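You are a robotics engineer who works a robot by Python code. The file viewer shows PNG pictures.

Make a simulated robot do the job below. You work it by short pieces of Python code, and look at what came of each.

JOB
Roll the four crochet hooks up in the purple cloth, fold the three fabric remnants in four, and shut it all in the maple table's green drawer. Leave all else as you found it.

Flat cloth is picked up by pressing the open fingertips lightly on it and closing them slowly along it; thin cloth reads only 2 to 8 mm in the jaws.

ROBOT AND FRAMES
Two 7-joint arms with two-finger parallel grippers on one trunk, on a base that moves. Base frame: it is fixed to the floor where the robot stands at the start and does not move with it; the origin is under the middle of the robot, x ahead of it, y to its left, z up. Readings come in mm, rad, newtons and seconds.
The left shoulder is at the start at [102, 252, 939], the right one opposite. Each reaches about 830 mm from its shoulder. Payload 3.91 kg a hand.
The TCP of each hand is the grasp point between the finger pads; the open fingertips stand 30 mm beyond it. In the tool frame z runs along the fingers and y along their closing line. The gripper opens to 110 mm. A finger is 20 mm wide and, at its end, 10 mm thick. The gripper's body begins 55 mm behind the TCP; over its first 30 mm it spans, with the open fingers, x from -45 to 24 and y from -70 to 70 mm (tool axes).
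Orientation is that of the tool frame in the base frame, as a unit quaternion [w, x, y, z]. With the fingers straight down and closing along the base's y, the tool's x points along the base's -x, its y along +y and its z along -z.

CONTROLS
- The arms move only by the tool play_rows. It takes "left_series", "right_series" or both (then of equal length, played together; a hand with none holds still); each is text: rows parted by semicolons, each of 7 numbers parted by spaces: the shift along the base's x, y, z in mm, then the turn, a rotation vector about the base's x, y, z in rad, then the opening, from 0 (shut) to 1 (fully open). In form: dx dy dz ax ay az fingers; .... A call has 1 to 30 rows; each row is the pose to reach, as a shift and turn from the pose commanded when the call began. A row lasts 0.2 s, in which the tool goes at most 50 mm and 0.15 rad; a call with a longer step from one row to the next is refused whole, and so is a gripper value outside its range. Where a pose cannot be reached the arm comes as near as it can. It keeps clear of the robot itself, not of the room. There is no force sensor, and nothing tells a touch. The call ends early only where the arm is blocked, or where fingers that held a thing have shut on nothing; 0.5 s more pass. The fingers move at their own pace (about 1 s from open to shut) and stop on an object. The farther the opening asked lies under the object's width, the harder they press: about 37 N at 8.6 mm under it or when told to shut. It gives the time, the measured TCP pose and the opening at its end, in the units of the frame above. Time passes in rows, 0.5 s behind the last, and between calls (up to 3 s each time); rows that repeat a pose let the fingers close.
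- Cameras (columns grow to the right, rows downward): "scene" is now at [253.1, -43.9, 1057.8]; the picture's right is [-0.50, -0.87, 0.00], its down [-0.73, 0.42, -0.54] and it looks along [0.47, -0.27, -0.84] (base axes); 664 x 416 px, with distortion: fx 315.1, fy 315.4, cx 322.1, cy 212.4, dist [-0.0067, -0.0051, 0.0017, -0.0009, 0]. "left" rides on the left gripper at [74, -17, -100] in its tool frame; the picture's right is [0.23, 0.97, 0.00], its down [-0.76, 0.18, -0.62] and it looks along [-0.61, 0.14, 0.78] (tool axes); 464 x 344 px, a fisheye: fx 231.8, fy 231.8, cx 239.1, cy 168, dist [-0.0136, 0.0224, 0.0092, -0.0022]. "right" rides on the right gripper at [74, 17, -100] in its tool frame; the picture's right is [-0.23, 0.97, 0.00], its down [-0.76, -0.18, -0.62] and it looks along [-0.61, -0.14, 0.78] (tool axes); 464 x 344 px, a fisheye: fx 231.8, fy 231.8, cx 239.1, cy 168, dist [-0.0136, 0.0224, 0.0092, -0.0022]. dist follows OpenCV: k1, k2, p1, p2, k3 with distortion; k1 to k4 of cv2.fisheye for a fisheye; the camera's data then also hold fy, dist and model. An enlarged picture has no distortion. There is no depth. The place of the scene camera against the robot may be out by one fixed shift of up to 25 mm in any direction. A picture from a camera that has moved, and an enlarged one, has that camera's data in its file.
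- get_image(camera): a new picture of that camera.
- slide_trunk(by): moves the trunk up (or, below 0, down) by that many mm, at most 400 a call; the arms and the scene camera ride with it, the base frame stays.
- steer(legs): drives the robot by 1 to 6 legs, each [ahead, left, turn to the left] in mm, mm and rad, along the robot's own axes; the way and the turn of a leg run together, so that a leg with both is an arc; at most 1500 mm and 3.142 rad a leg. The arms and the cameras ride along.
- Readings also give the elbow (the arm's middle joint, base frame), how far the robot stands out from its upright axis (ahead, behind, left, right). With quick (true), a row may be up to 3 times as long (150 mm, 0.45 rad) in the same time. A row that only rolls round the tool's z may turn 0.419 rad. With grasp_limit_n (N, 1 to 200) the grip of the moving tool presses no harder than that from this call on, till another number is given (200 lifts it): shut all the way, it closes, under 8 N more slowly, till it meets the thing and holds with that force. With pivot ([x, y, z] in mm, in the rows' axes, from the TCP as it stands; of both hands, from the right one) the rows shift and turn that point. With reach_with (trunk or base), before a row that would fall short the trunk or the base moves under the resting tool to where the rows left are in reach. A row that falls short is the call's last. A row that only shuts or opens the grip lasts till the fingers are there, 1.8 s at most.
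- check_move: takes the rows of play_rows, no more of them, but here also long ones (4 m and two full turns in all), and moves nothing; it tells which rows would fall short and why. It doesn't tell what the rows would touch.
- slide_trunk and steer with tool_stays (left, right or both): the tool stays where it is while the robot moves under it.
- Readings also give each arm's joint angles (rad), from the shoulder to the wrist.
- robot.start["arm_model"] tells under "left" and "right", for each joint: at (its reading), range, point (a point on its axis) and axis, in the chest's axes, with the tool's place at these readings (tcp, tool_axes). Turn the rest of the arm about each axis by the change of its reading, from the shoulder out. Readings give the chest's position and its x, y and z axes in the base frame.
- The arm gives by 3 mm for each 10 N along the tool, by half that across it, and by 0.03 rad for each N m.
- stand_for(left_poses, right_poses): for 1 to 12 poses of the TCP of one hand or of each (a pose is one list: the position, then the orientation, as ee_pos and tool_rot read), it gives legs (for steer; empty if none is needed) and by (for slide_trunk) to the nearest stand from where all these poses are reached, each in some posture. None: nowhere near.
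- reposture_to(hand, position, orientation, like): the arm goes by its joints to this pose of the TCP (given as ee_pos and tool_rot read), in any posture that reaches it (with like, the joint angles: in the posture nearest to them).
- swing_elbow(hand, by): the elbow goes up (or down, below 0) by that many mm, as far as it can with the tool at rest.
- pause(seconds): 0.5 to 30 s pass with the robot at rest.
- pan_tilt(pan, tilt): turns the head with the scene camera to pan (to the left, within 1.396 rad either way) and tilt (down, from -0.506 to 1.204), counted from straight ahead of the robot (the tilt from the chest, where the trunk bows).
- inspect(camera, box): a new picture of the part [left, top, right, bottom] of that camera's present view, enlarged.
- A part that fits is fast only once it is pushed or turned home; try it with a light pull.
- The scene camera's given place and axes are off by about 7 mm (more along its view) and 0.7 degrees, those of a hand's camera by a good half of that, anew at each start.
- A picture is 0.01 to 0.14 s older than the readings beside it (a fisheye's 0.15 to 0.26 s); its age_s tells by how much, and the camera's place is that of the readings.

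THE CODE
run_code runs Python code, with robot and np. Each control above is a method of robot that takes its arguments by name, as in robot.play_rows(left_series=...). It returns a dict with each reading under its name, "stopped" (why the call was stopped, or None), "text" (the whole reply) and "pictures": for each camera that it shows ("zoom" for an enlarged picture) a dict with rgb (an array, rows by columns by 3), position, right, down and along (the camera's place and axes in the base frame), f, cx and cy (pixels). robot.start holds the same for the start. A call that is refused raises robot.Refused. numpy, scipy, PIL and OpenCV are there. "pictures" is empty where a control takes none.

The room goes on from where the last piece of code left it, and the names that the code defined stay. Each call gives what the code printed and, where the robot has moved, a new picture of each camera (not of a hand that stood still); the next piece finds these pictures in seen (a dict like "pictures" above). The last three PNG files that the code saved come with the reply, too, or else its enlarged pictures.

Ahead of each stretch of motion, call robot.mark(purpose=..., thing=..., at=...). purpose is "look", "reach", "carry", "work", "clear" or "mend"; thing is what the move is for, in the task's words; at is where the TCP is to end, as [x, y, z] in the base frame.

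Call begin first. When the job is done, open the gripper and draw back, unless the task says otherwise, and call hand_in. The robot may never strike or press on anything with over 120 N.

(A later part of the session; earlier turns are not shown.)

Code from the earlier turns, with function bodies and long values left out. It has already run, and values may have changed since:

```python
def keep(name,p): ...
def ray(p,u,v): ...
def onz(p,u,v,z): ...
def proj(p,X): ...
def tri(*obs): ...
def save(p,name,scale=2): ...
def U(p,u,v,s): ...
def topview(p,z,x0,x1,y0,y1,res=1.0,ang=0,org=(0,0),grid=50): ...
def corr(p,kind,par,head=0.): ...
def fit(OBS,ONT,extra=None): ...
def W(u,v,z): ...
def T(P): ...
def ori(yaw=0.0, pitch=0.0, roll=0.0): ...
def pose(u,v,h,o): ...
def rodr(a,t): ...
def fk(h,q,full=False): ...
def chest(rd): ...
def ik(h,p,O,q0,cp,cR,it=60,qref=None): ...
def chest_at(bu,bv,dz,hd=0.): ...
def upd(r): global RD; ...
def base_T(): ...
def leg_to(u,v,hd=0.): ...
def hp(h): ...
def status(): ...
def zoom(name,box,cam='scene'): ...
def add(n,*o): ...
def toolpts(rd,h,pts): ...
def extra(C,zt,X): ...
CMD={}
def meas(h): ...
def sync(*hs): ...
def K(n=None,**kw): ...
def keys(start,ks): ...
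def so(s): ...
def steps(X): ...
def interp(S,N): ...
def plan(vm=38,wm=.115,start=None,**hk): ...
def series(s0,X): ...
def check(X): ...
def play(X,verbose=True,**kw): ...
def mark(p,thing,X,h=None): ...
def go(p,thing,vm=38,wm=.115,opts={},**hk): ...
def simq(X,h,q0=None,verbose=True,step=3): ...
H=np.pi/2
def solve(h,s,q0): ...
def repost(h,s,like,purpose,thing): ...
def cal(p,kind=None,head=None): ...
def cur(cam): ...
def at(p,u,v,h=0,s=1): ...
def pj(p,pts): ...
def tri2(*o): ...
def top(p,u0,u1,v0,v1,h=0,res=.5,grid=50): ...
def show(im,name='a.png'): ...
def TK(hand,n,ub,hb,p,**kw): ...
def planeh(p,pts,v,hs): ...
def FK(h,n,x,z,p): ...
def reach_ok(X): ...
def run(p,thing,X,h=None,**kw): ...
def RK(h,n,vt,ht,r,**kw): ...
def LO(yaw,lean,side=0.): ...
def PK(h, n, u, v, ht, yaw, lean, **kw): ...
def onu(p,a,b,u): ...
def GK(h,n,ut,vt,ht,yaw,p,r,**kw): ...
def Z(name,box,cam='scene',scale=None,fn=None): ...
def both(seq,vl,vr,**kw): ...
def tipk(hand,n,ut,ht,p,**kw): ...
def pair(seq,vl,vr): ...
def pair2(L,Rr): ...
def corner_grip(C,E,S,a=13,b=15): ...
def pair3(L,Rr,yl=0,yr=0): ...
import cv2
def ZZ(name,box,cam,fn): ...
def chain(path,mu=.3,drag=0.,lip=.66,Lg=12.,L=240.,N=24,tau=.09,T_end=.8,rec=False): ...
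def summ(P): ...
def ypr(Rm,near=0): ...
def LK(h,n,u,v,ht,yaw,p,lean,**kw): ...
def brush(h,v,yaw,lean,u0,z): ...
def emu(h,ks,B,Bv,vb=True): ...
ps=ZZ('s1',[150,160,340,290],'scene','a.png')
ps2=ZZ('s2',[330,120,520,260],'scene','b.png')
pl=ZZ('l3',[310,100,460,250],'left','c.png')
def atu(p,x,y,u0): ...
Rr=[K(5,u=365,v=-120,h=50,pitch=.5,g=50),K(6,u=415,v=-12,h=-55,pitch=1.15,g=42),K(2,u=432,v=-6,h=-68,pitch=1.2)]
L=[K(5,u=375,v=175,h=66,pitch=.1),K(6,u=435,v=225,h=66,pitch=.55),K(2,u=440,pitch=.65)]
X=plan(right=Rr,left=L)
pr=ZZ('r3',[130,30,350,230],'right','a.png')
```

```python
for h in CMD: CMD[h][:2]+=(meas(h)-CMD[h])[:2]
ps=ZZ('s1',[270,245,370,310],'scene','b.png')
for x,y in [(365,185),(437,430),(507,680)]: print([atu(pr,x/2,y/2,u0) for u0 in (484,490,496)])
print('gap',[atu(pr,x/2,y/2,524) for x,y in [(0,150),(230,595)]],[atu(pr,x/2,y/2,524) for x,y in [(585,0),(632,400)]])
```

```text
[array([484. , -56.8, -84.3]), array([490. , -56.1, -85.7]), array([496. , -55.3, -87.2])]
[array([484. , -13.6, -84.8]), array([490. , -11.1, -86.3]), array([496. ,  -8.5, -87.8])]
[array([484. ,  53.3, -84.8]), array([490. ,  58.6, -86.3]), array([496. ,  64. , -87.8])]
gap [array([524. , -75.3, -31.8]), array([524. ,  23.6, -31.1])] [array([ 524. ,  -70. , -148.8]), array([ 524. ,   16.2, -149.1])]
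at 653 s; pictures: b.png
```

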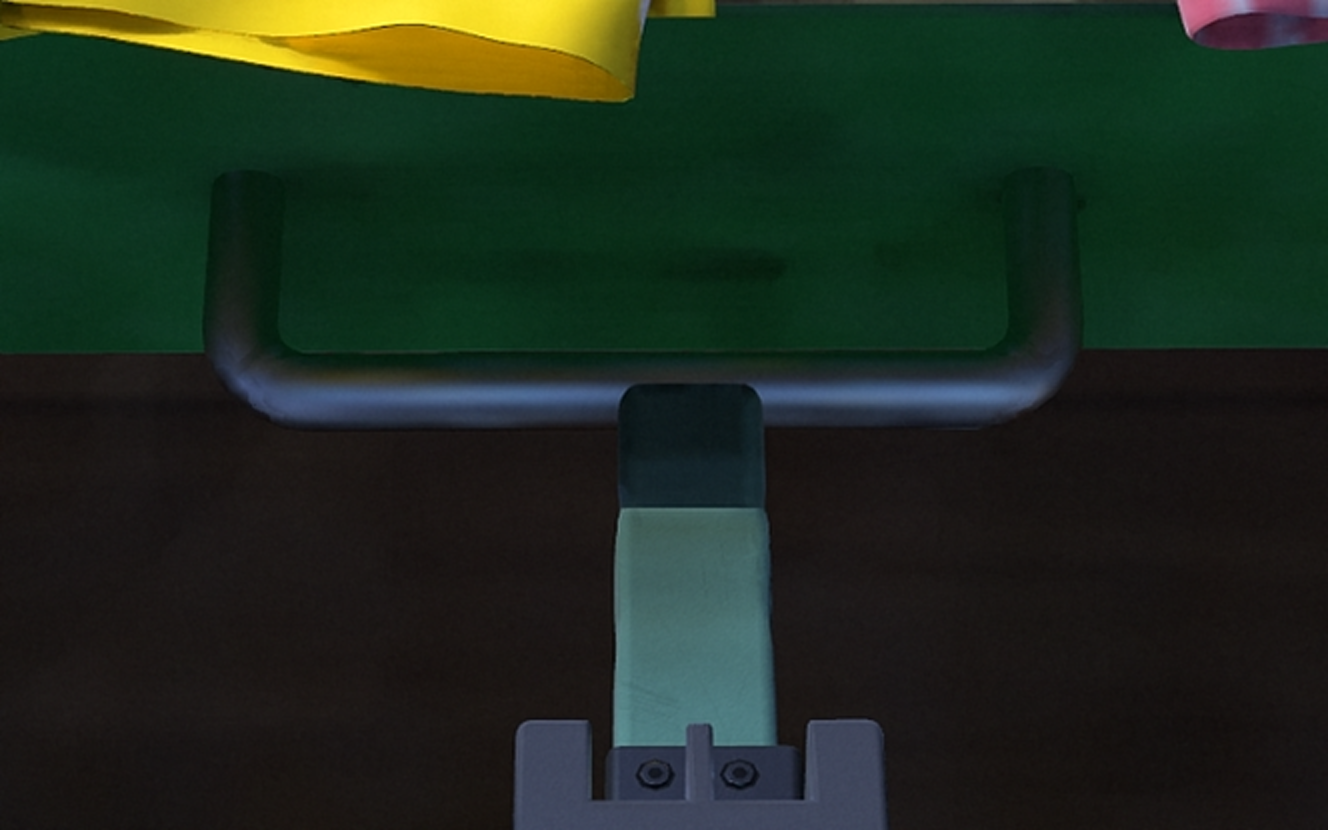

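```python
X=plan(right=[K(2,u=462,v=0,h=-76,g=30),K(2,u=479,v=1,h=-82.3),K(1),K(3,g=0),K(1),K(2,u=467)])
run('work','green drawer',X,'right',grasp_limit_n=35)
ps=ZZ('s1',[230,215,410,330],'scene','b.png')
```

```text
right n 11 cmd [467.    1.  -82.3] err [2.4 0.1 0.1] [0.011 0.002 0.001] w 11.6 q [ 1.31  0.11 -2.03  1.42 -0.4  -1.52  0.52]
at 656 s; pictures: scene, right, b.png
```

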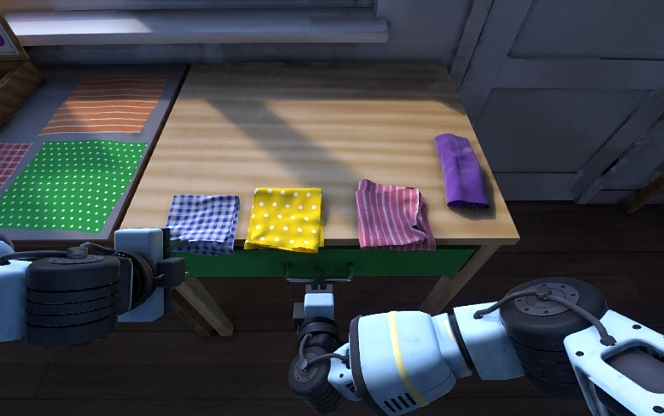

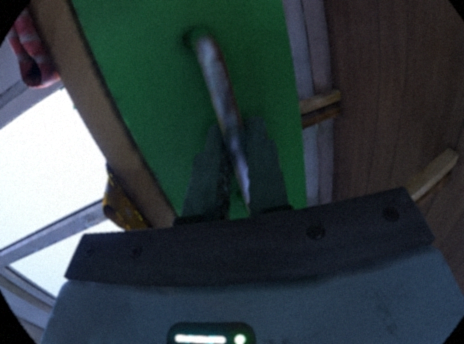

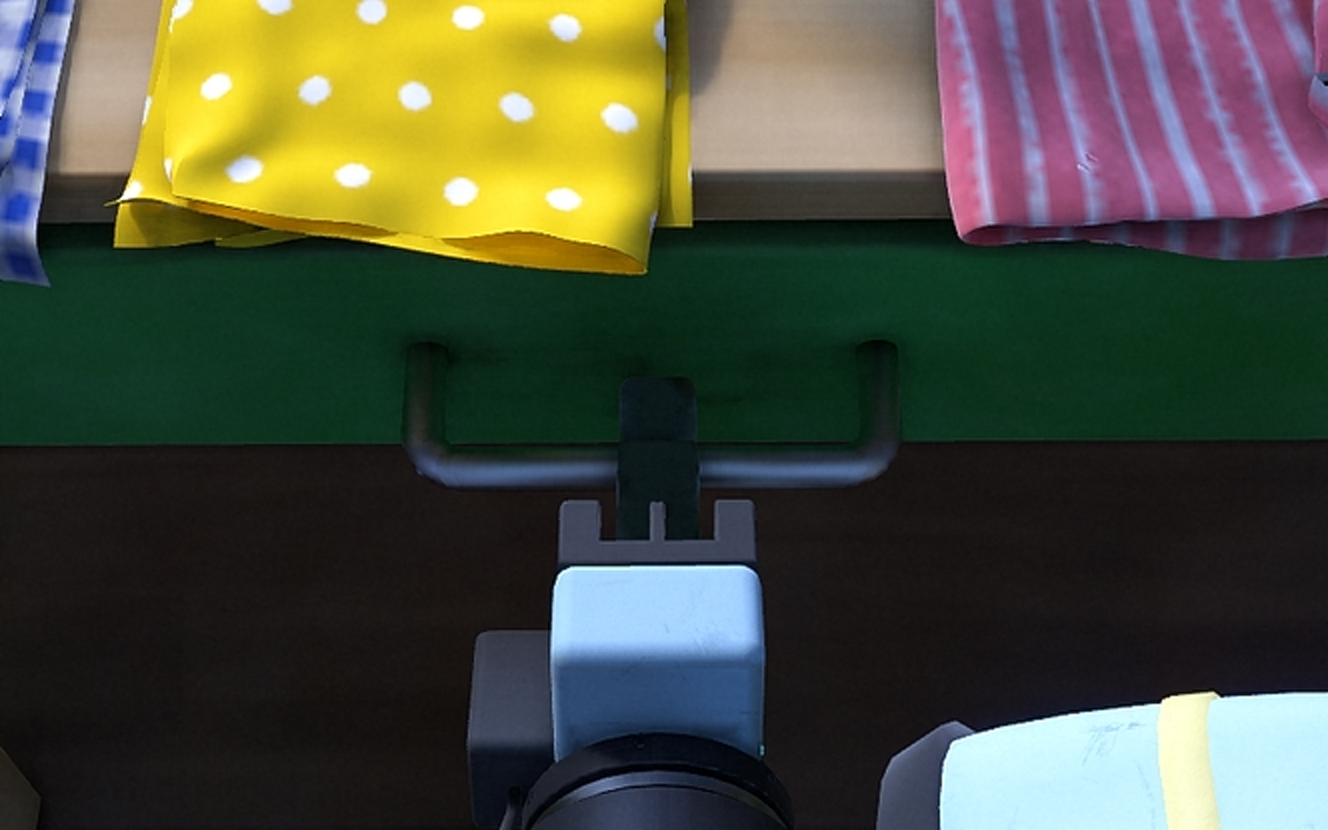

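```python
X=plan(right=[K(1,u=457),K(7,u=290),K(1,u=278)])
run('work','green drawer',X,'right')
```

```text
right n 9 cmd [278.    1.  -82.3] err [ 1.7 -0.1 -0.5] [0.018 0.005 0.005] w 11.6 q [ 0.89  0.17 -1.97  1.65 -0.83 -1.8   0.33]
at 658 s; pictures: scene, right
```

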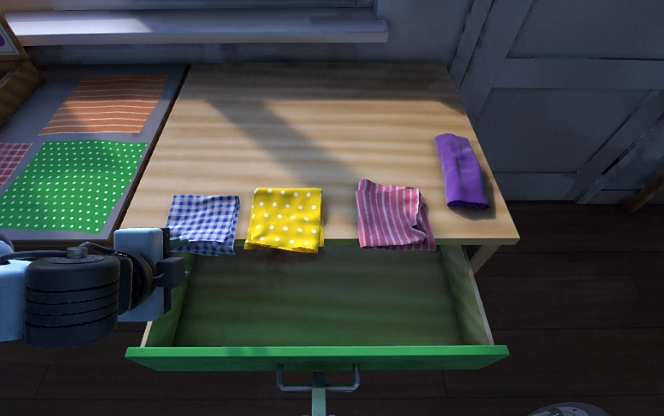

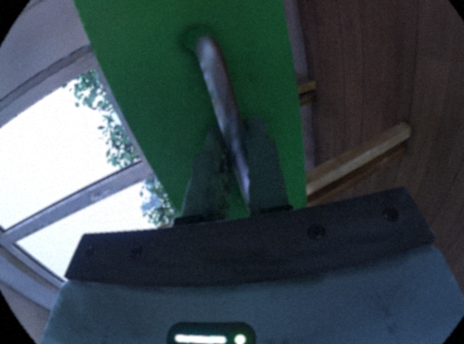

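```python
pl=cur('left')
im=cv2.resize(pl['rgb'],None,fx=2,fy=2,interpolation=cv2.INTER_CUBIC)
show((255*(im/255.)**.6).astype(np.uint8),'a.png')
ps=Z('s1',[110,215,530,400],'scene');im=cv2.resize(ps['rgb'],None,fx=2,fy=2,interpolation=cv2.INTER_CUBIC)
show((255*(im/255.)**.6).astype(np.uint8),'b.png')
```

```text
at 658 s; pictures: a.png, b.png
```

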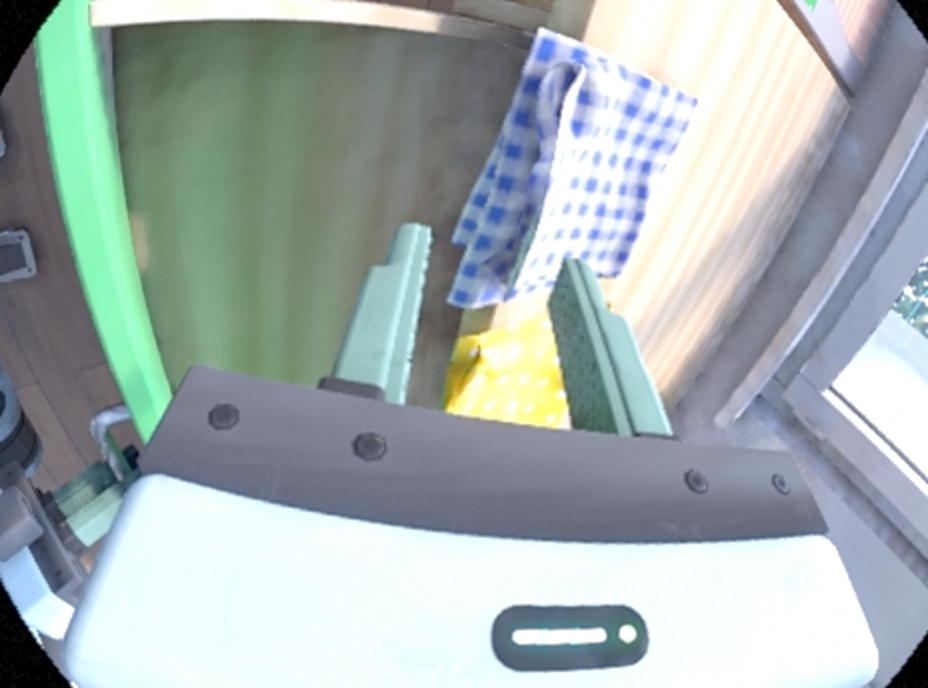

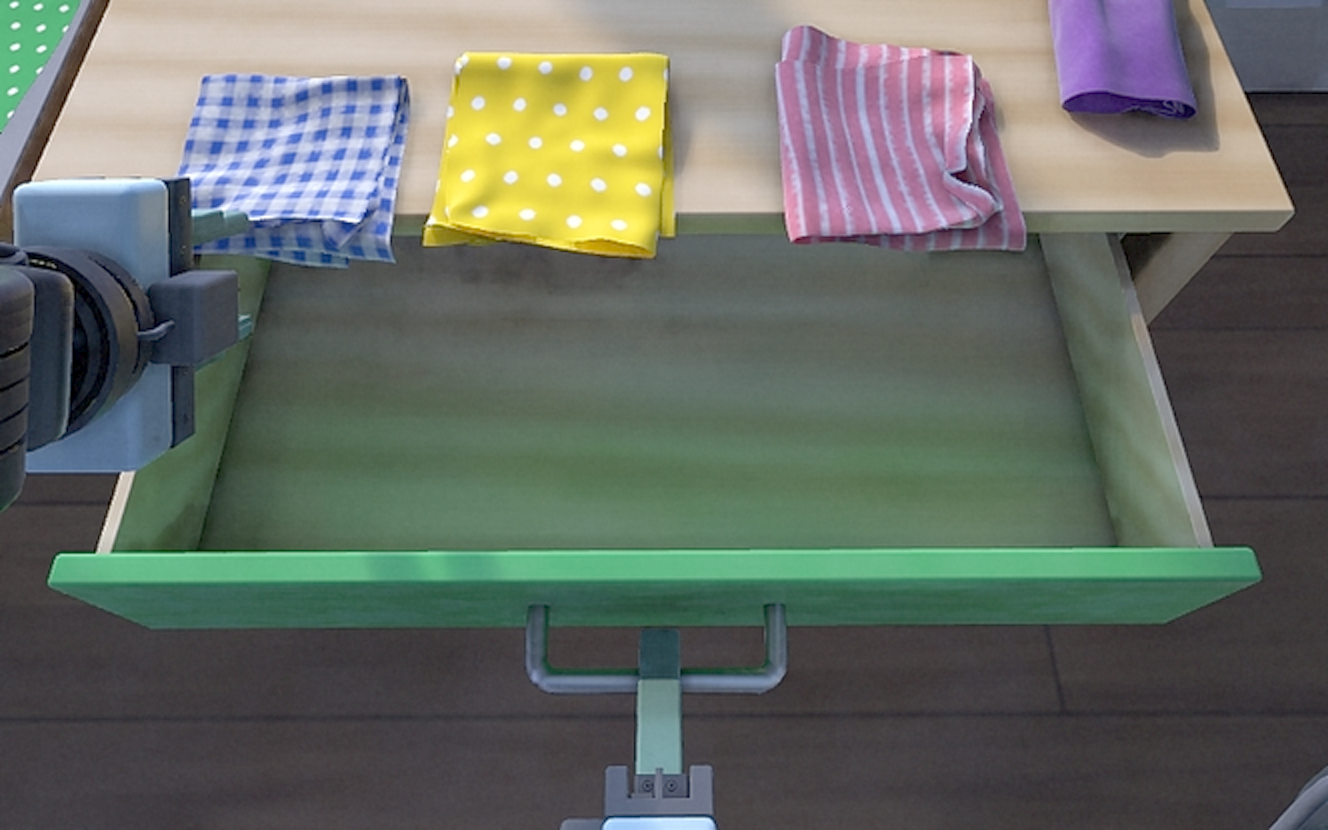

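```python
X=plan(right=[K(8,u=178)])
run('work','green drawer',X,'right')
status()
```

```text
right n 8 cmd [178.    1.  -82.3] err [18.  -0.5  4. ] [-0.023  0.035 -0.036] w 11.8 q [ 0.53  0.21 -1.79  1.63 -1.22 -1.74  0.21]
OFF right 5, 0.213]
right_elbow: [-40.0, -298.3, 783.0]
right joints allow a turn about the tool's z of: [0.873, -3.316]
trunk travel left (down, up): [-379.0, 135.0]
robot x, y, heading: [10.9, -1.8, -0.401]
stands out: [480.0, 300.0, 580.0, 350.0]
chest position: [57.2, -21.6, 1124.5]
chest axes: [[0.8052, -0.3471, -0.4809], [0.3959, 0.9183, 0.0], [0.4416, -0.1904, 0.8768]]
head pan, tilt: [-0.002, 0.949]
t 660.5 stopped None base [10.719  2.673  0.007] chest [57.2, -21.6, 1124.5] out [480.0, 300.0, 580.0, 350.0]
left [443.7 226.6  64.2] yaw,pitch,roll [-1.573  0.644  0.   ] w 42.2 q [1.7, 0.979, -1.843, 2.332, 0.337, -1.299, 0.061] elb [ 269.  515. 1032.]
right [196.    0.5 -78.3] yaw,pitch,roll [ 1.545  1.235 -0.033] w 11.8 q [0.532, 0.208, -1.792, 1.627, -1.215, -1.735, 0.213] elb [  82. -290.  783.]
at 660 s; pictures: scene, right
```

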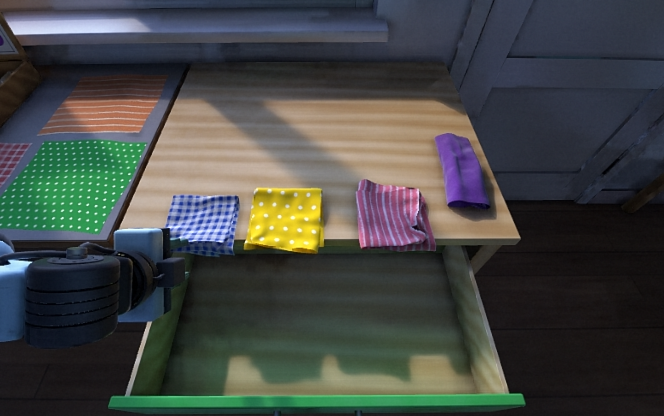

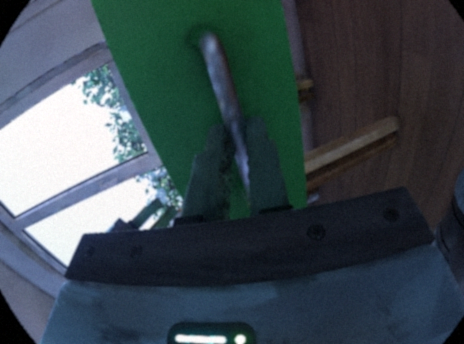

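```python
X=plan(right=[K(1,u=199),K(1),K(2,g=34)])
run('clear','green drawer handle',X,'right')
status()
ps=Z('s1',[100,215,540,415],'scene');im=cv2.resize(ps['rgb'],None,fx=2,fy=2,interpolation=cv2.INTER_CUBIC)
show((255*(im/255.)**.7).astype(np.uint8),'b.png')
pr=ZZ('r3',[130,0,350,230],'right','a.png')
```

```text
right n 4 cmd [199.    1.  -82.3] err [-0.5 -0.1 -0.7] [-0.008 -0.005 -0.01 ] w 34.2 q [ 0.53  0.22 -1.78  1.64 -1.18 -1.7   0.22]
t 661.5 stopped None base [10.588  2.725  0.007] chest [55.3, -20.7, 1124.4] out [480.0, 300.0, 580.0, 360.0]
left [442.2 226.4  66. ] yaw,pitch,roll [-1.574  0.647 -0.002] w 42.2 q [1.702, 0.979, -1.841, 2.334, 0.339, -1.3, 0.061] elb [ 269.  515. 1032.]
right [198.5   0.9 -83. ] yaw,pitch,roll [ 1.561  1.195 -0.007] w 34.2 q [0.534, 0.216, -1.775, 1.642, -1.176, -1.705, 0.218] elb [  83. -292.  783.]
at 662 s; pictures: scene, right, b.png, a.png
```

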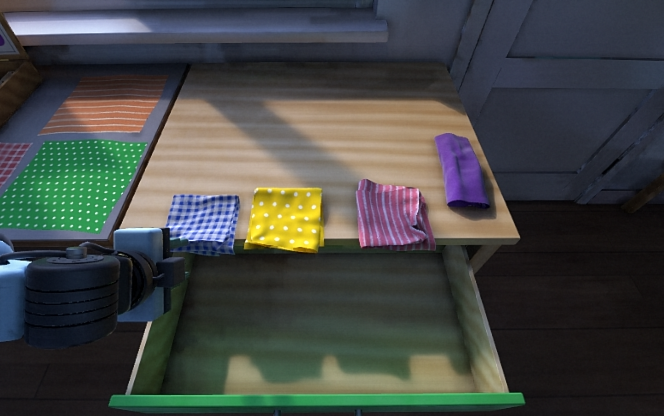

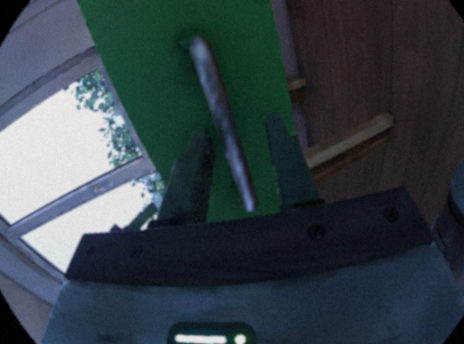

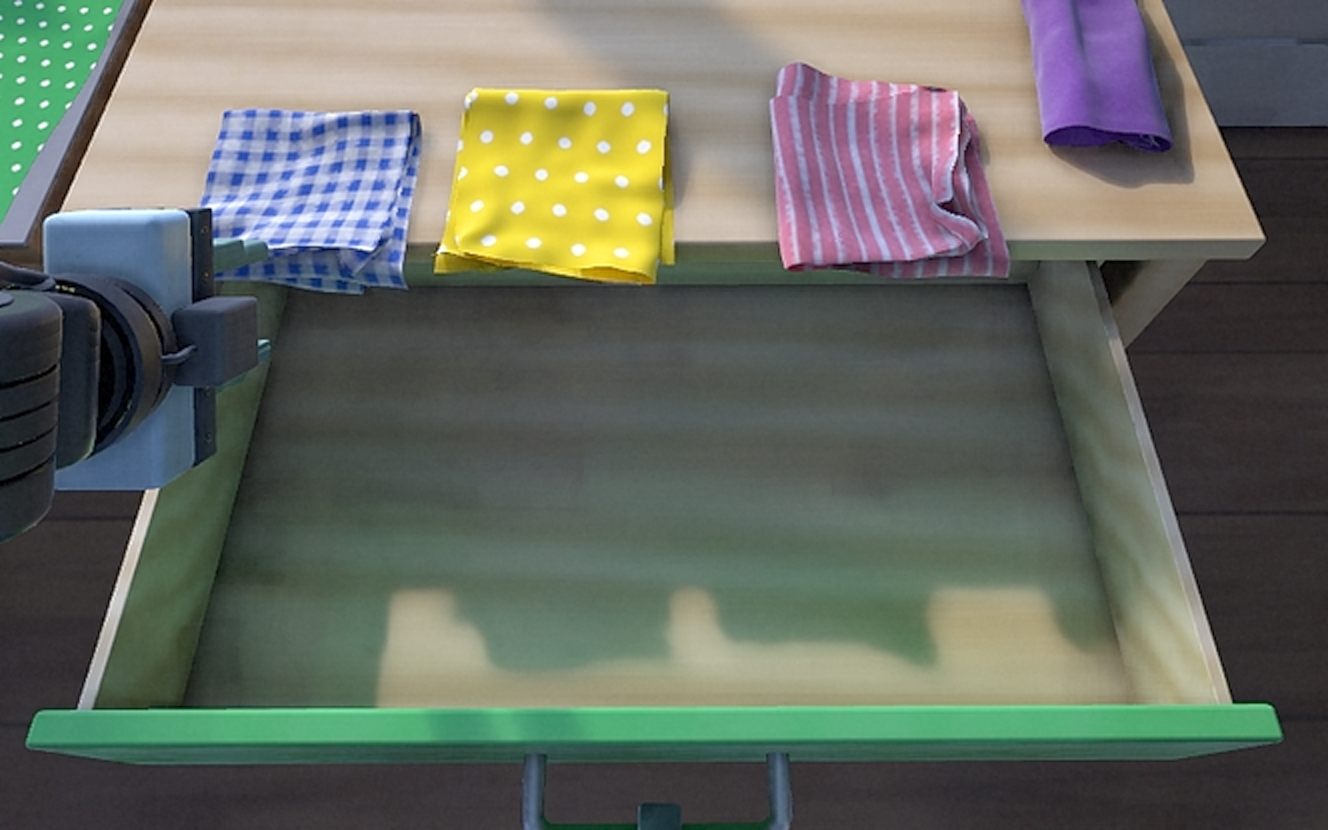

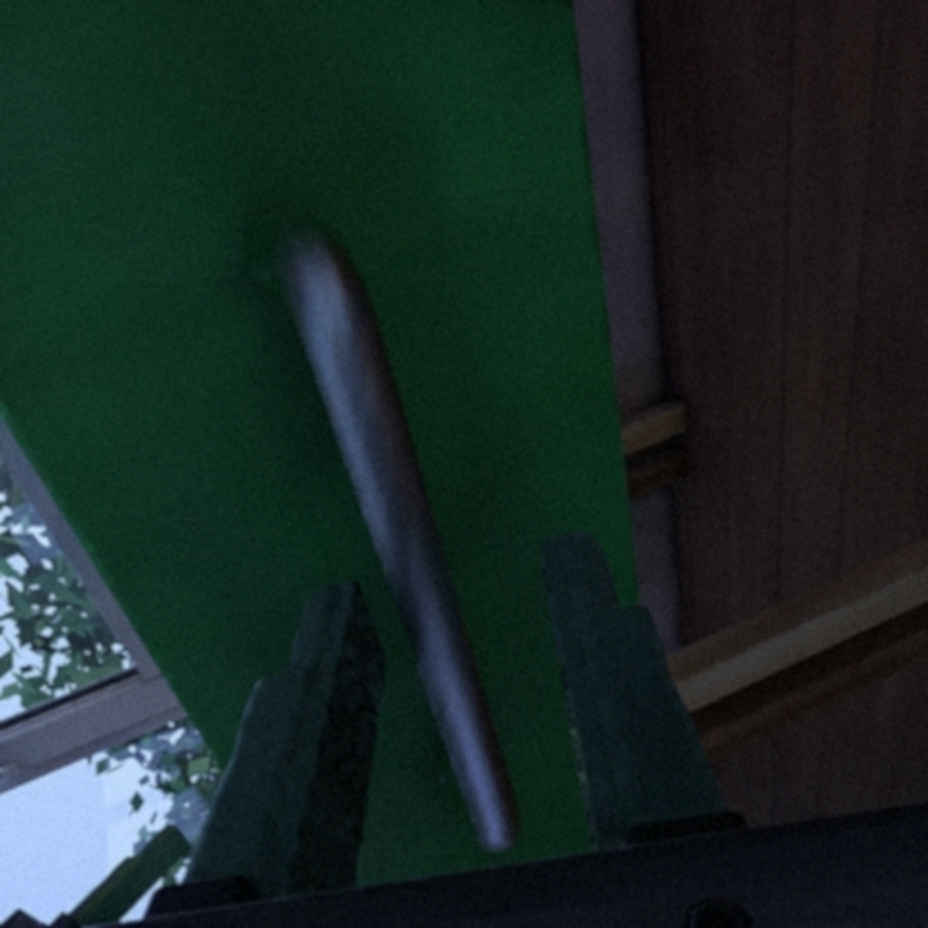

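```python
def atv(p,x,y,v0):
    a=at(p,x,y,0);b=at(p,x,y,-100);t=(v0-a[1])/(b[1]-a[1]);return (a+t*(b-a)).round(1)
print('table edge',at(ps,425/2,241/2,0),at(ps,720/2,240/2,0),at(ps,1265/2,238/2,0))
print('front top',[at(ps,x/2,y/2,-29) for x,y in [(37,711),(1275,704),(27,745),(1282,737)]])
for hh in (-35,-45): print('side top inner',hh,[at(ps,x/2,y/2,hh) for x,y in [(96,708),(158,492),(1219,703),(1087,262)]])
for hh in (-130,-140): print('floor',hh,[at(ps,x/2,y/2,hh) for x,y in [(184,705),(288,290),(1130,703),(1027,284)]])
pl=cur('left')
im=cv2.resize(pl['rgb'],None,fx=2,fy=2,interpolation=cv2.INTER_CUBIC)
show(im,'a.png')
plz=ZZ('l5',[20,0,300,200],'left','c.png')
```

```text
table edge [522.7 145.4  -0. ] [522.8 -35.8  -0. ] [ 523.1 -370.7   -0. ]
front top [array([275.2, 303.7, -29. ]), array([ 276.6, -299.1,  -29. ]), array([261.1, 303. , -29. ]), array([ 262.8, -297.3,  -29. ])]
side top inner -35 [array([277. , 278.6, -35. ]), array([381.7, 280.8, -35. ]), array([ 277.7, -275. ,  -35. ]), array([ 526.4, -274.8,  -35. ])]
side top inner -45 [array([278. , 283.9, -45. ]), array([384.7, 286.1, -45. ]), array([ 278.7, -280.1,  -45. ]), array([ 532.1, -279.8,  -45. ])]
floor -130 [array([ 287.8,  278.3, -130. ]), array([ 558.4,  280.7, -130. ]), array([ 287.3, -271.5, -130. ]), array([ 561.5, -273. , -130. ])]
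floor -140 [array([ 288.8,  282.8, -140. ]), array([ 563.7,  285.2, -140. ]), array([ 288.3, -275.8, -140. ]), array([ 566.9, -277.3, -140. ])]
at 662 s; pictures: a.png, c.png
```

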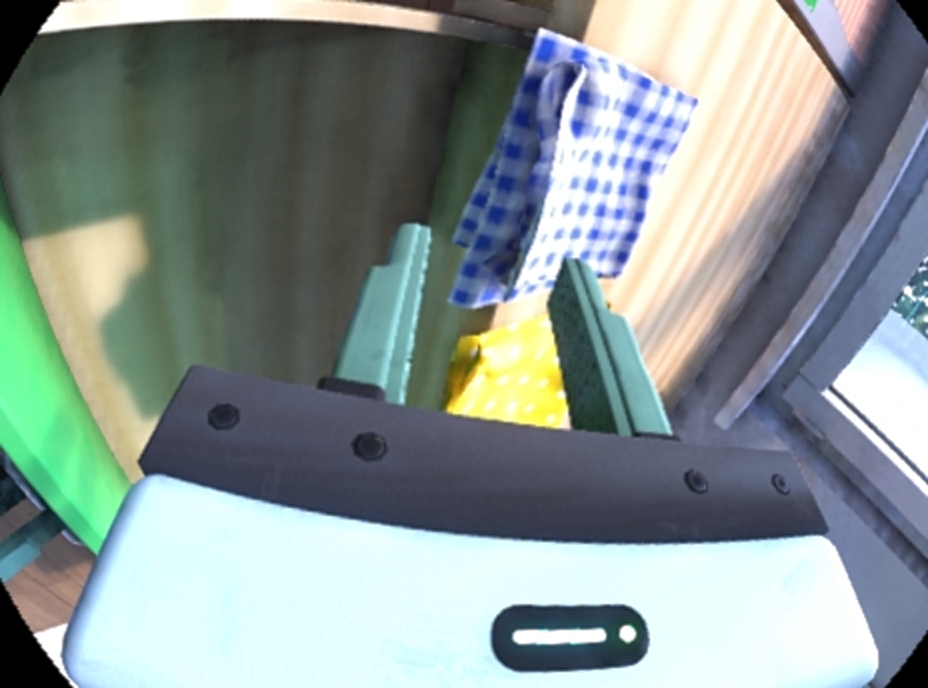

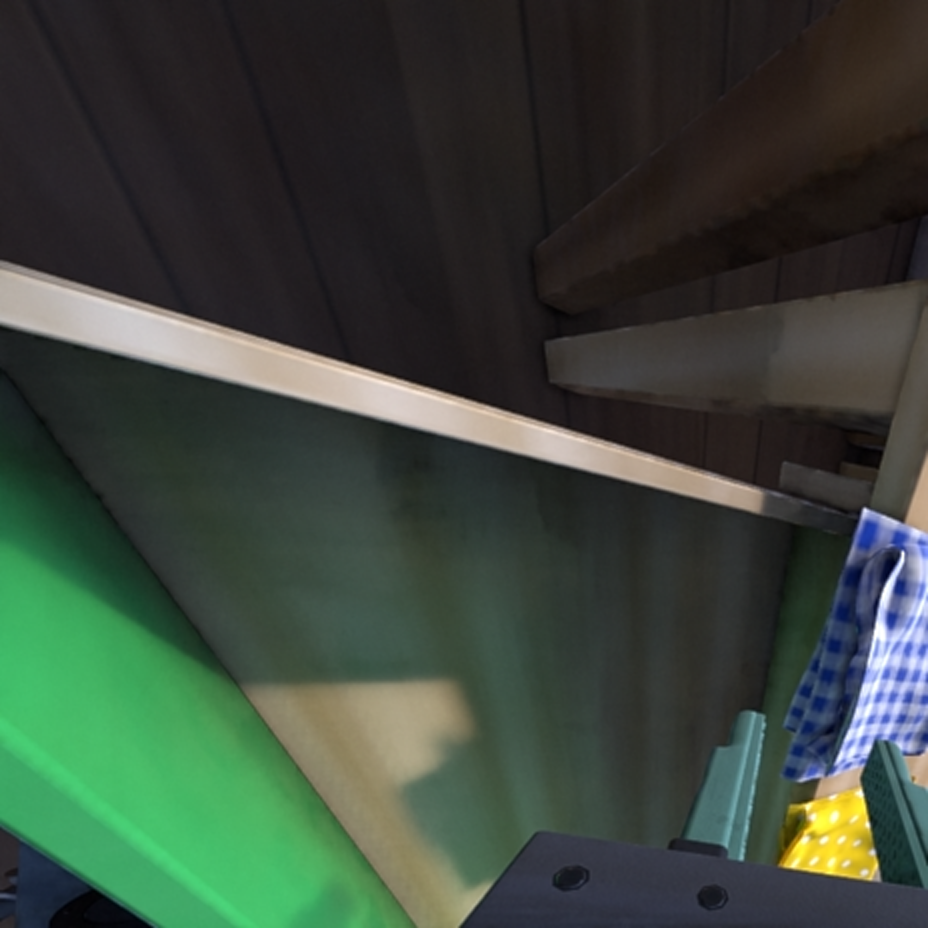

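```python
print(tri2((ps,391/2,591/2),(plz,463/2,682/2)))
print(tri2((ps,452/2,591/2),(plz,476/2,733/2)))
print(tri2((ps,493/2,668/2),(plz,401/2,790/2)))
for hh in (-125,-135,-140):
    print(hh,'front junction',[at(plz,x/2,y/2,hh) for x,y in [(100,495),(245,688),(410,920)]],'back',[at(plz,x/2,y/2,hh) for x,y in [(790,540),(765,700)]])
print('side top',[[at(plz,x/2,y/2,hh) for x,y in [(0,326),(400,427),(760,515)]] for hh in (-35,-45)])
print('front top',[[at(plz,x/2,y/2,hh) for x,y in [(0,735),(250,920),(0,830)]] for hh in (-30,)])
```

```text
(array([ 354.1,  173.6, -150.6]), array([1.1, 1.1]))
(array([ 353.2,  136. , -154.9]), array([0.7, 0.7]))
(array([ 308.2,  104.2, -149.6]), array([0.9, 0.9]))
-125 front junction [array([ 283.4,  251.3, -125. ]), array([ 284.4,  185.5, -125. ]), array([ 283. ,   11.2, -125. ])] back [array([ 554.9,  278. , -125. ]), array([ 556.7,  157.7, -125. ])]
-135 front junction [array([ 280.1,  249.5, -135. ]), array([ 281.1,  181.1, -135. ]), array([ 279.7,    0. , -135. ])] back [array([ 562.1,  277.1, -135. ]), array([ 563.9,  152.2, -135. ])]
-140 front junction [array([ 278.5,  248.5, -140. ]), array([ 279.5,  178.9, -140. ]), array([ 278.1,   -5.5, -140. ])] back [array([ 565.7,  276.7, -140. ]), array([ 567.6,  149.5, -140. ])]
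side top [[array([315.2, 292.1, -35. ]), array([365.2, 291.7, -35. ]), array([472.7, 291.8, -35. ])], [array([312.1, 291.6, -45. ]), array([365. , 291.2, -45. ]), array([478.9, 291.3, -45. ])]]
front top [[array([276.9, 218.2, -30. ]), array([280.1, 141.6, -30. ]), array([263.3, 193.1, -30. ])]]
at 662 s; pictures: none, as the robot has not moved
```

```python
pg=ZZ('s1',[150,185,260,265],'scene','b.png')
plz=ZZ('l5',[200,0,370,180],'left','c.png')
def chk(X):
    n=len(next(iter(X.values())))-1
    idx=np.unique(np.round(np.linspace(1,n,min(n,30))).astype(int))
    t=robot.check_move(**{h+'_series':series(CMD[h],X[h][idx]) for h in X})['text']
    print(n,'ok' if ('every row is in reach' in t and 'short' not in t) else t[:700])
ex=[K(2,u=178,h=-75),K(3,u=182,v=-25,h=-10,pitch=1.0),K(3,u=260,v=20,h=35,pitch=.8,g=64)]
seq=[(4,470,0,25,1.0),(2,528,0,-2,1.0),(1,525,0,12,1.0),(3,490,0,95,.7),(2,475,-10,105,.6),(3,475,-16,-33,.6),(2,430,-16,-100,.4),(2,400,-16,-130,.3)]
X=plan(right=ex+[LK('right',n,u,195+dv,h,H,p,.45) for n,u,dv,h,p in seq],left=[K(2),K(3),K(3)]+[LK('left',n,u,270+dv,h,-H,p,0) for n,u,dv,h,p in seq])
chk(X)
```

```text
30 right hand would fall short: row 4, 5, 6, 7, 8, 9, 10, 11, 12, 13, 14, 15 (row 4: the arm would meet the robot's body; short by 29.0 mm and 0.087 rad; another posture of the arm reaches the last pose; with reach_with the robot looks for a place from which the rows are in reach)
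at 662 s; pictures: scene, b.png, c.png
```

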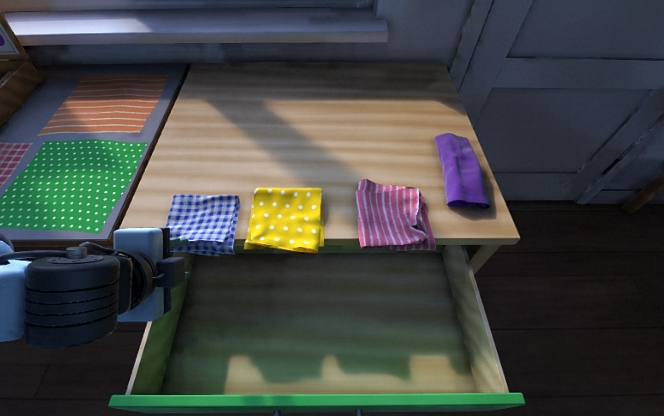

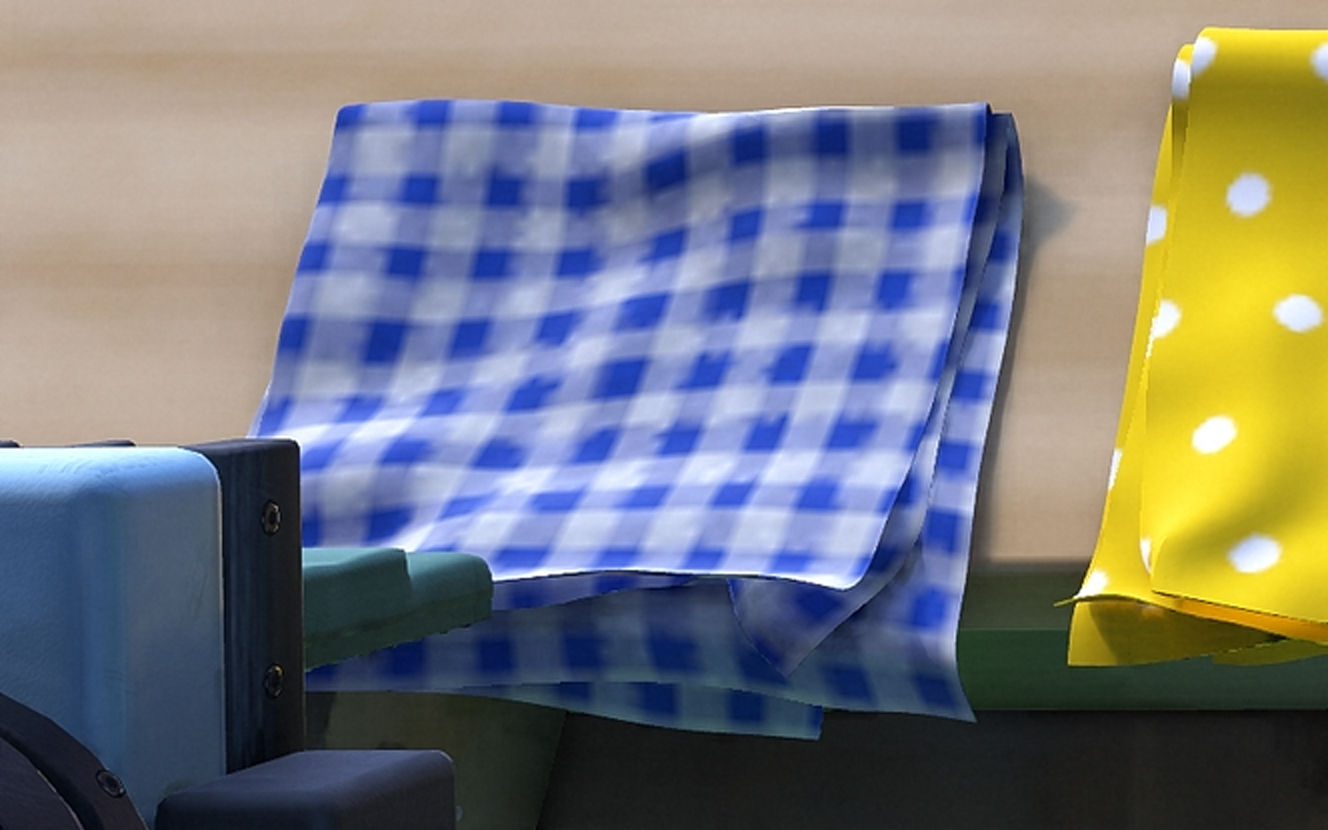

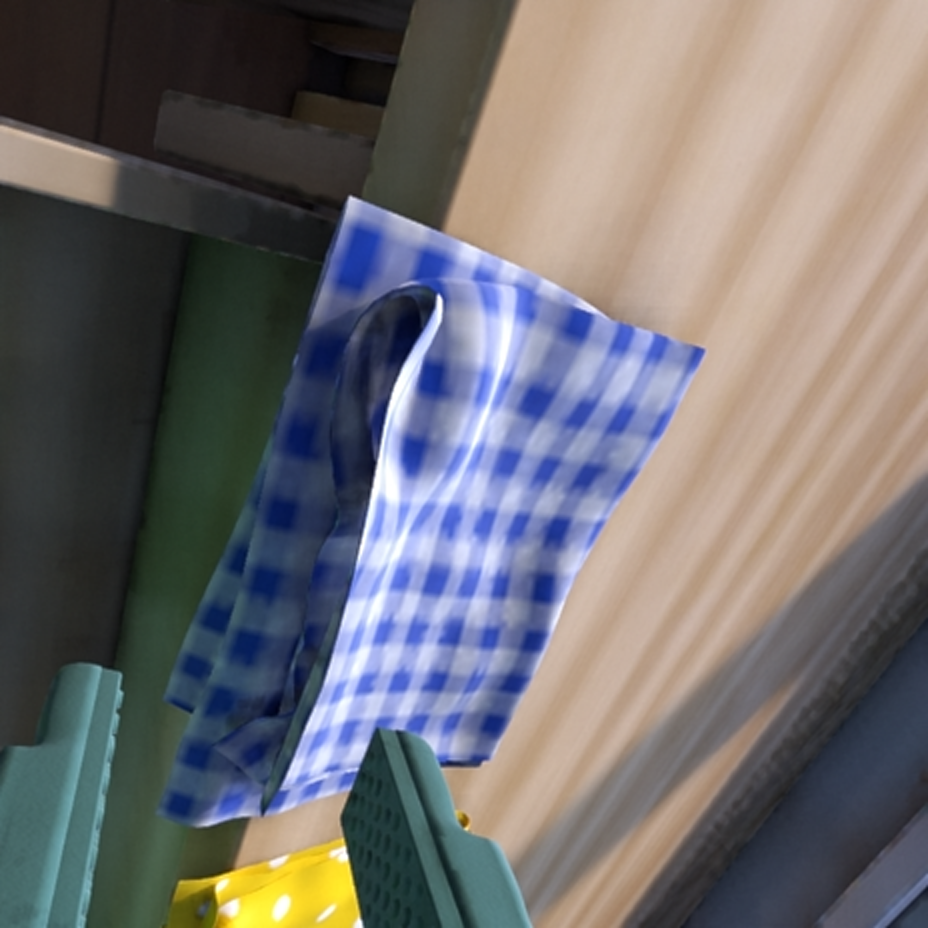

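```python
for n,a,b in [('top',(858,586),(266,812)),('second',(785,679),(215,743)),('third',(976,721),(162,816)),('low',(819,739),(166,700))]:
    print(n,tri2((pg,a[0]/2,a[1]/2),(plz,b[0]/2,b[1]/2)))
print('edge L',at(plz,445/2,225/2,-4),at(plz,240/2,860/2,-4),'F1low',at(plz,350/2,197/2,-3),'F1top',at(plz,438/2,292/2,18))
exs=[[K(2,u=178,h=-75),K(3,v=-100,h=-60),K(3,u=200,v=-150,h=10,pitch=1.0),K(3,u=290,v=-80,h=35,pitch=.9,g=64)],
[K(2,u=180,v=-10,h=-76),K(3,u=185,v=-70,h=-40),K(3,u=235,v=-80,h=15,pitch=1.15),K(3,u=320,v=-20,h=35,pitch=1.0,g=64)],
[K(2,u=180,v=-5,h=-76),K(2,u=186,v=-20,h=-40,pitch=1.25),K(3,u=235,v=-20,h=15,pitch=1.2),K(3,u=320,v=20,h=35,pitch=1.1,g=64)],
]
for ex in exs:
    X=plan(right=ex+[LK('right',n,u,195+dv,h,H,p,.45) for n,u,dv,h,p in seq],left=[K(2),K(3),K(3),K(3)]+[LK('left',n,u,270+dv,h,-H,p,0) for n,u,dv,h,p in seq])
    chk(X)
```

```text
top (array([515.3, 174.6,   5.6]), array([1.8, 1.8]))
second (array([504.8, 189.2,  -9. ]), array([1.7, 1.7]))
third (array([502.9, 157.8, -20.9]), array([1.8, 1.8]))
low (array([504.9, 189.2, -31.8]), array([1.6, 1.6]))
edge L [526.4 303.7  -4. ] [524.5 148.3  -4. ] F1low [499.4 303.4  -3. ] F1top [504.6 294.4  18. ]
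35 right hand would fall short: row 5, 6, 7, 8, 9, 10, 11, 12, 13, 14, 15, 16, 17, 18, 19, 20, 21, 22, 23, 24, 25, 26, 27, 28, 29, 30 (row 5: the arm would meet the robot's body; short by 17.0 mm and 0.017 rad; another posture of the arm reaches the last pose; with reach_with the robot looks for a place from which the rows are in reach)
33 right hand would fall short: row 5, 6, 7, 8, 9, 10, 11, 12, 13, 14, 15, 16 (row 5: the arm would meet the robot's body; short by 21.0 mm and 0.0 rad; another posture of the arm reaches the last pose; with reach_with the robot looks for a place from which the rows are in reach)
33 right hand would fall short: row 5, 6, 7, 8, 9, 10, 11, 12, 13, 14, 15, 16 (row 5: the arm would meet the robot's body; short by 8.0 mm and 0.0 rad; another posture of the arm reaches the last pose; with reach_with the robot looks for a place from which the rows are in reach)
at 662 s; pictures: scene
```

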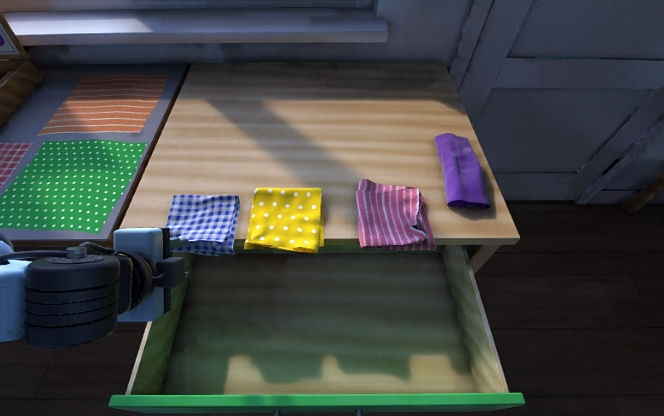

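```python
exs=[[K(2,u=181,h=-78,pitch=1.3),K(2,u=190,h=-45,pitch=1.45),K(2,u=215,h=0,pitch=1.45),K(3,u=300,v=20,h=50,pitch=1.3,g=64)],
[K(2,u=181,h=-78,pitch=1.3),K(2,u=195,v=-20,h=-45,pitch=1.45,yaw=H),K(2,u=222,v=-30,h=0,pitch=1.4),K(3,u=300,v=0,h=50,pitch=1.3,g=64)],
[K(2,u=180,h=-76),K(2,u=198,h=-45,pitch=1.25),K(2,u=222,h=0,pitch=1.25),K(3,u=305,v=20,h=45,pitch=1.15,g=64)],
[K(2,u=180,v=-10,h=-76),K(3,u=195,v=-60,h=-40,pitch=1.2,roll=.5),K(2,u=225,v=-60,h=0,pitch=1.1,roll=.6),K(3,u=305,v=0,h=45,pitch=1.0,g=64)],
]
for ex in exs:
    X=plan(right=ex+[LK('right',n,u,195+dv,h,H,p,.45) for n,u,dv,h,p in seq],left=[K(2),K(2),K(2),K(3)]+[LK('left',n,u,270+dv,h,-H,p,0) for n,u,dv,h,p in seq])
    chk(X)
```

```text
31 ok
31 ok
31 right hand would fall short: row 5, 6, 7 (row 5: the arm would meet the robot's body; short by 23.0 mm and 0.0 rad; another posture of the arm reaches the last pose; with reach_with the robot looks for a place from which the rows are in reach)
34 right hand would fall short: row 7, 8, 9, 10, 11 (row 7: the arm would meet the robot's body; short by 18.0 mm and 0.07 rad; another posture of the arm reaches the last pose; with reach_with the robot looks for a place from which the rows are in reach)
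at 662 s; pictures: scene
```

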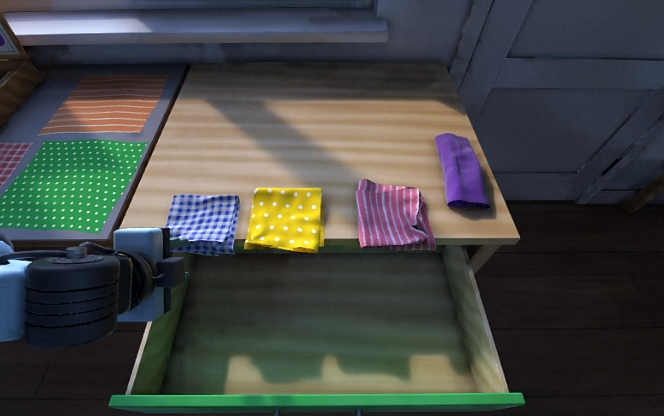

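```python
pr=Z('r3',[130,0,350,230],'right')
for x,y in [(325,290),(400,530),(493,825)]: print([atu(pr,x/2,y/2,u0) for u0 in (216,222,228)])
print('top edge',[atu(pr,x/2,y/2,262) for x,y in [(0,410),(225,770)]],'bottom',[atu(pr,x/2,y/2,262) for x,y in [(573,0),(637,590)]])
```

```text
[array([216. , -56.9, -85.2]), array([222. , -56.3, -86.3]), array([228. , -55.7, -87.4])]
[array([216. , -22.1, -85. ]), array([222. , -19.6, -86.2]), array([228. , -17.1, -87.3])]
[array([216. ,  49.1, -84.9]), array([222. ,  55.4, -86. ]), array([228. ,  61.8, -87.2])]
top edge [array([262. , -50.9, -31.8]), array([262. ,  38.5, -32.8])] bottom [array([ 262. ,  -81.7, -151.8]), array([ 262. ,   38.4, -151.8])]
at 662 s; pictures: 948_zoom.png
```

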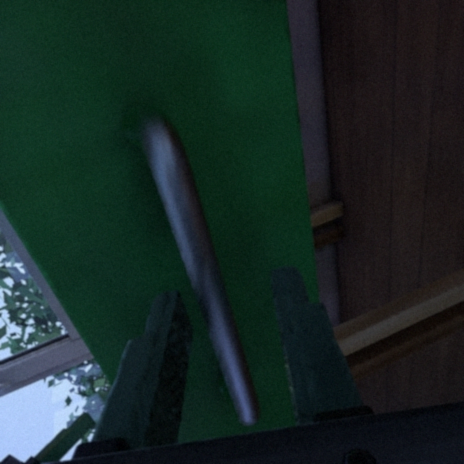

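```python
ex=[K(2,u=180,h=-78,pitch=1.3),K(2,u=187,h=-45,pitch=1.45),K(2,u=214,h=3,pitch=1.45),K(3,u=300,v=20,h=52,pitch=1.3,g=44)]
X=plan(right=ex+[LK('right',4,445,165,25,H,1.1,.35,g=80),LK('right',2,484,196,0,H,1.0,.45)],
       left=[K(2),K(2),K(2),K(3,u=446,v=250,h=52,g=60),LK('left',4,478,270,15,-H,.95,0,g=80),LK('left',2,486,271,0,-H,1.0,0)])
run('reach','gingham remnant',X,'right',grasp_limit_n=14)
pr=ZZ('r3',[110,20,370,230],'right','a.png')
pl=ZZ('l3',[110,20,370,230],'left','b.png')
```

```text
right n 16 cmd [461.3 183.   13. ] err [-0.6 -0.5 -0.9] [-0.004  0.005 -0.008] w 79.6 q [ 0.96 -0.07 -1.31  1.48 -0.43 -1.   -0.25]
left n 16 cmd [460.8 271.   11.9] err [ 0.3 -0.4 -0.6] [-0.003 -0.007 -0.006] w 78.6 q [ 1.47  1.03 -1.91  2.15 -0.35 -1.17  0.32]
at 666 s; pictures: scene, right, left, a.png, b.png
```

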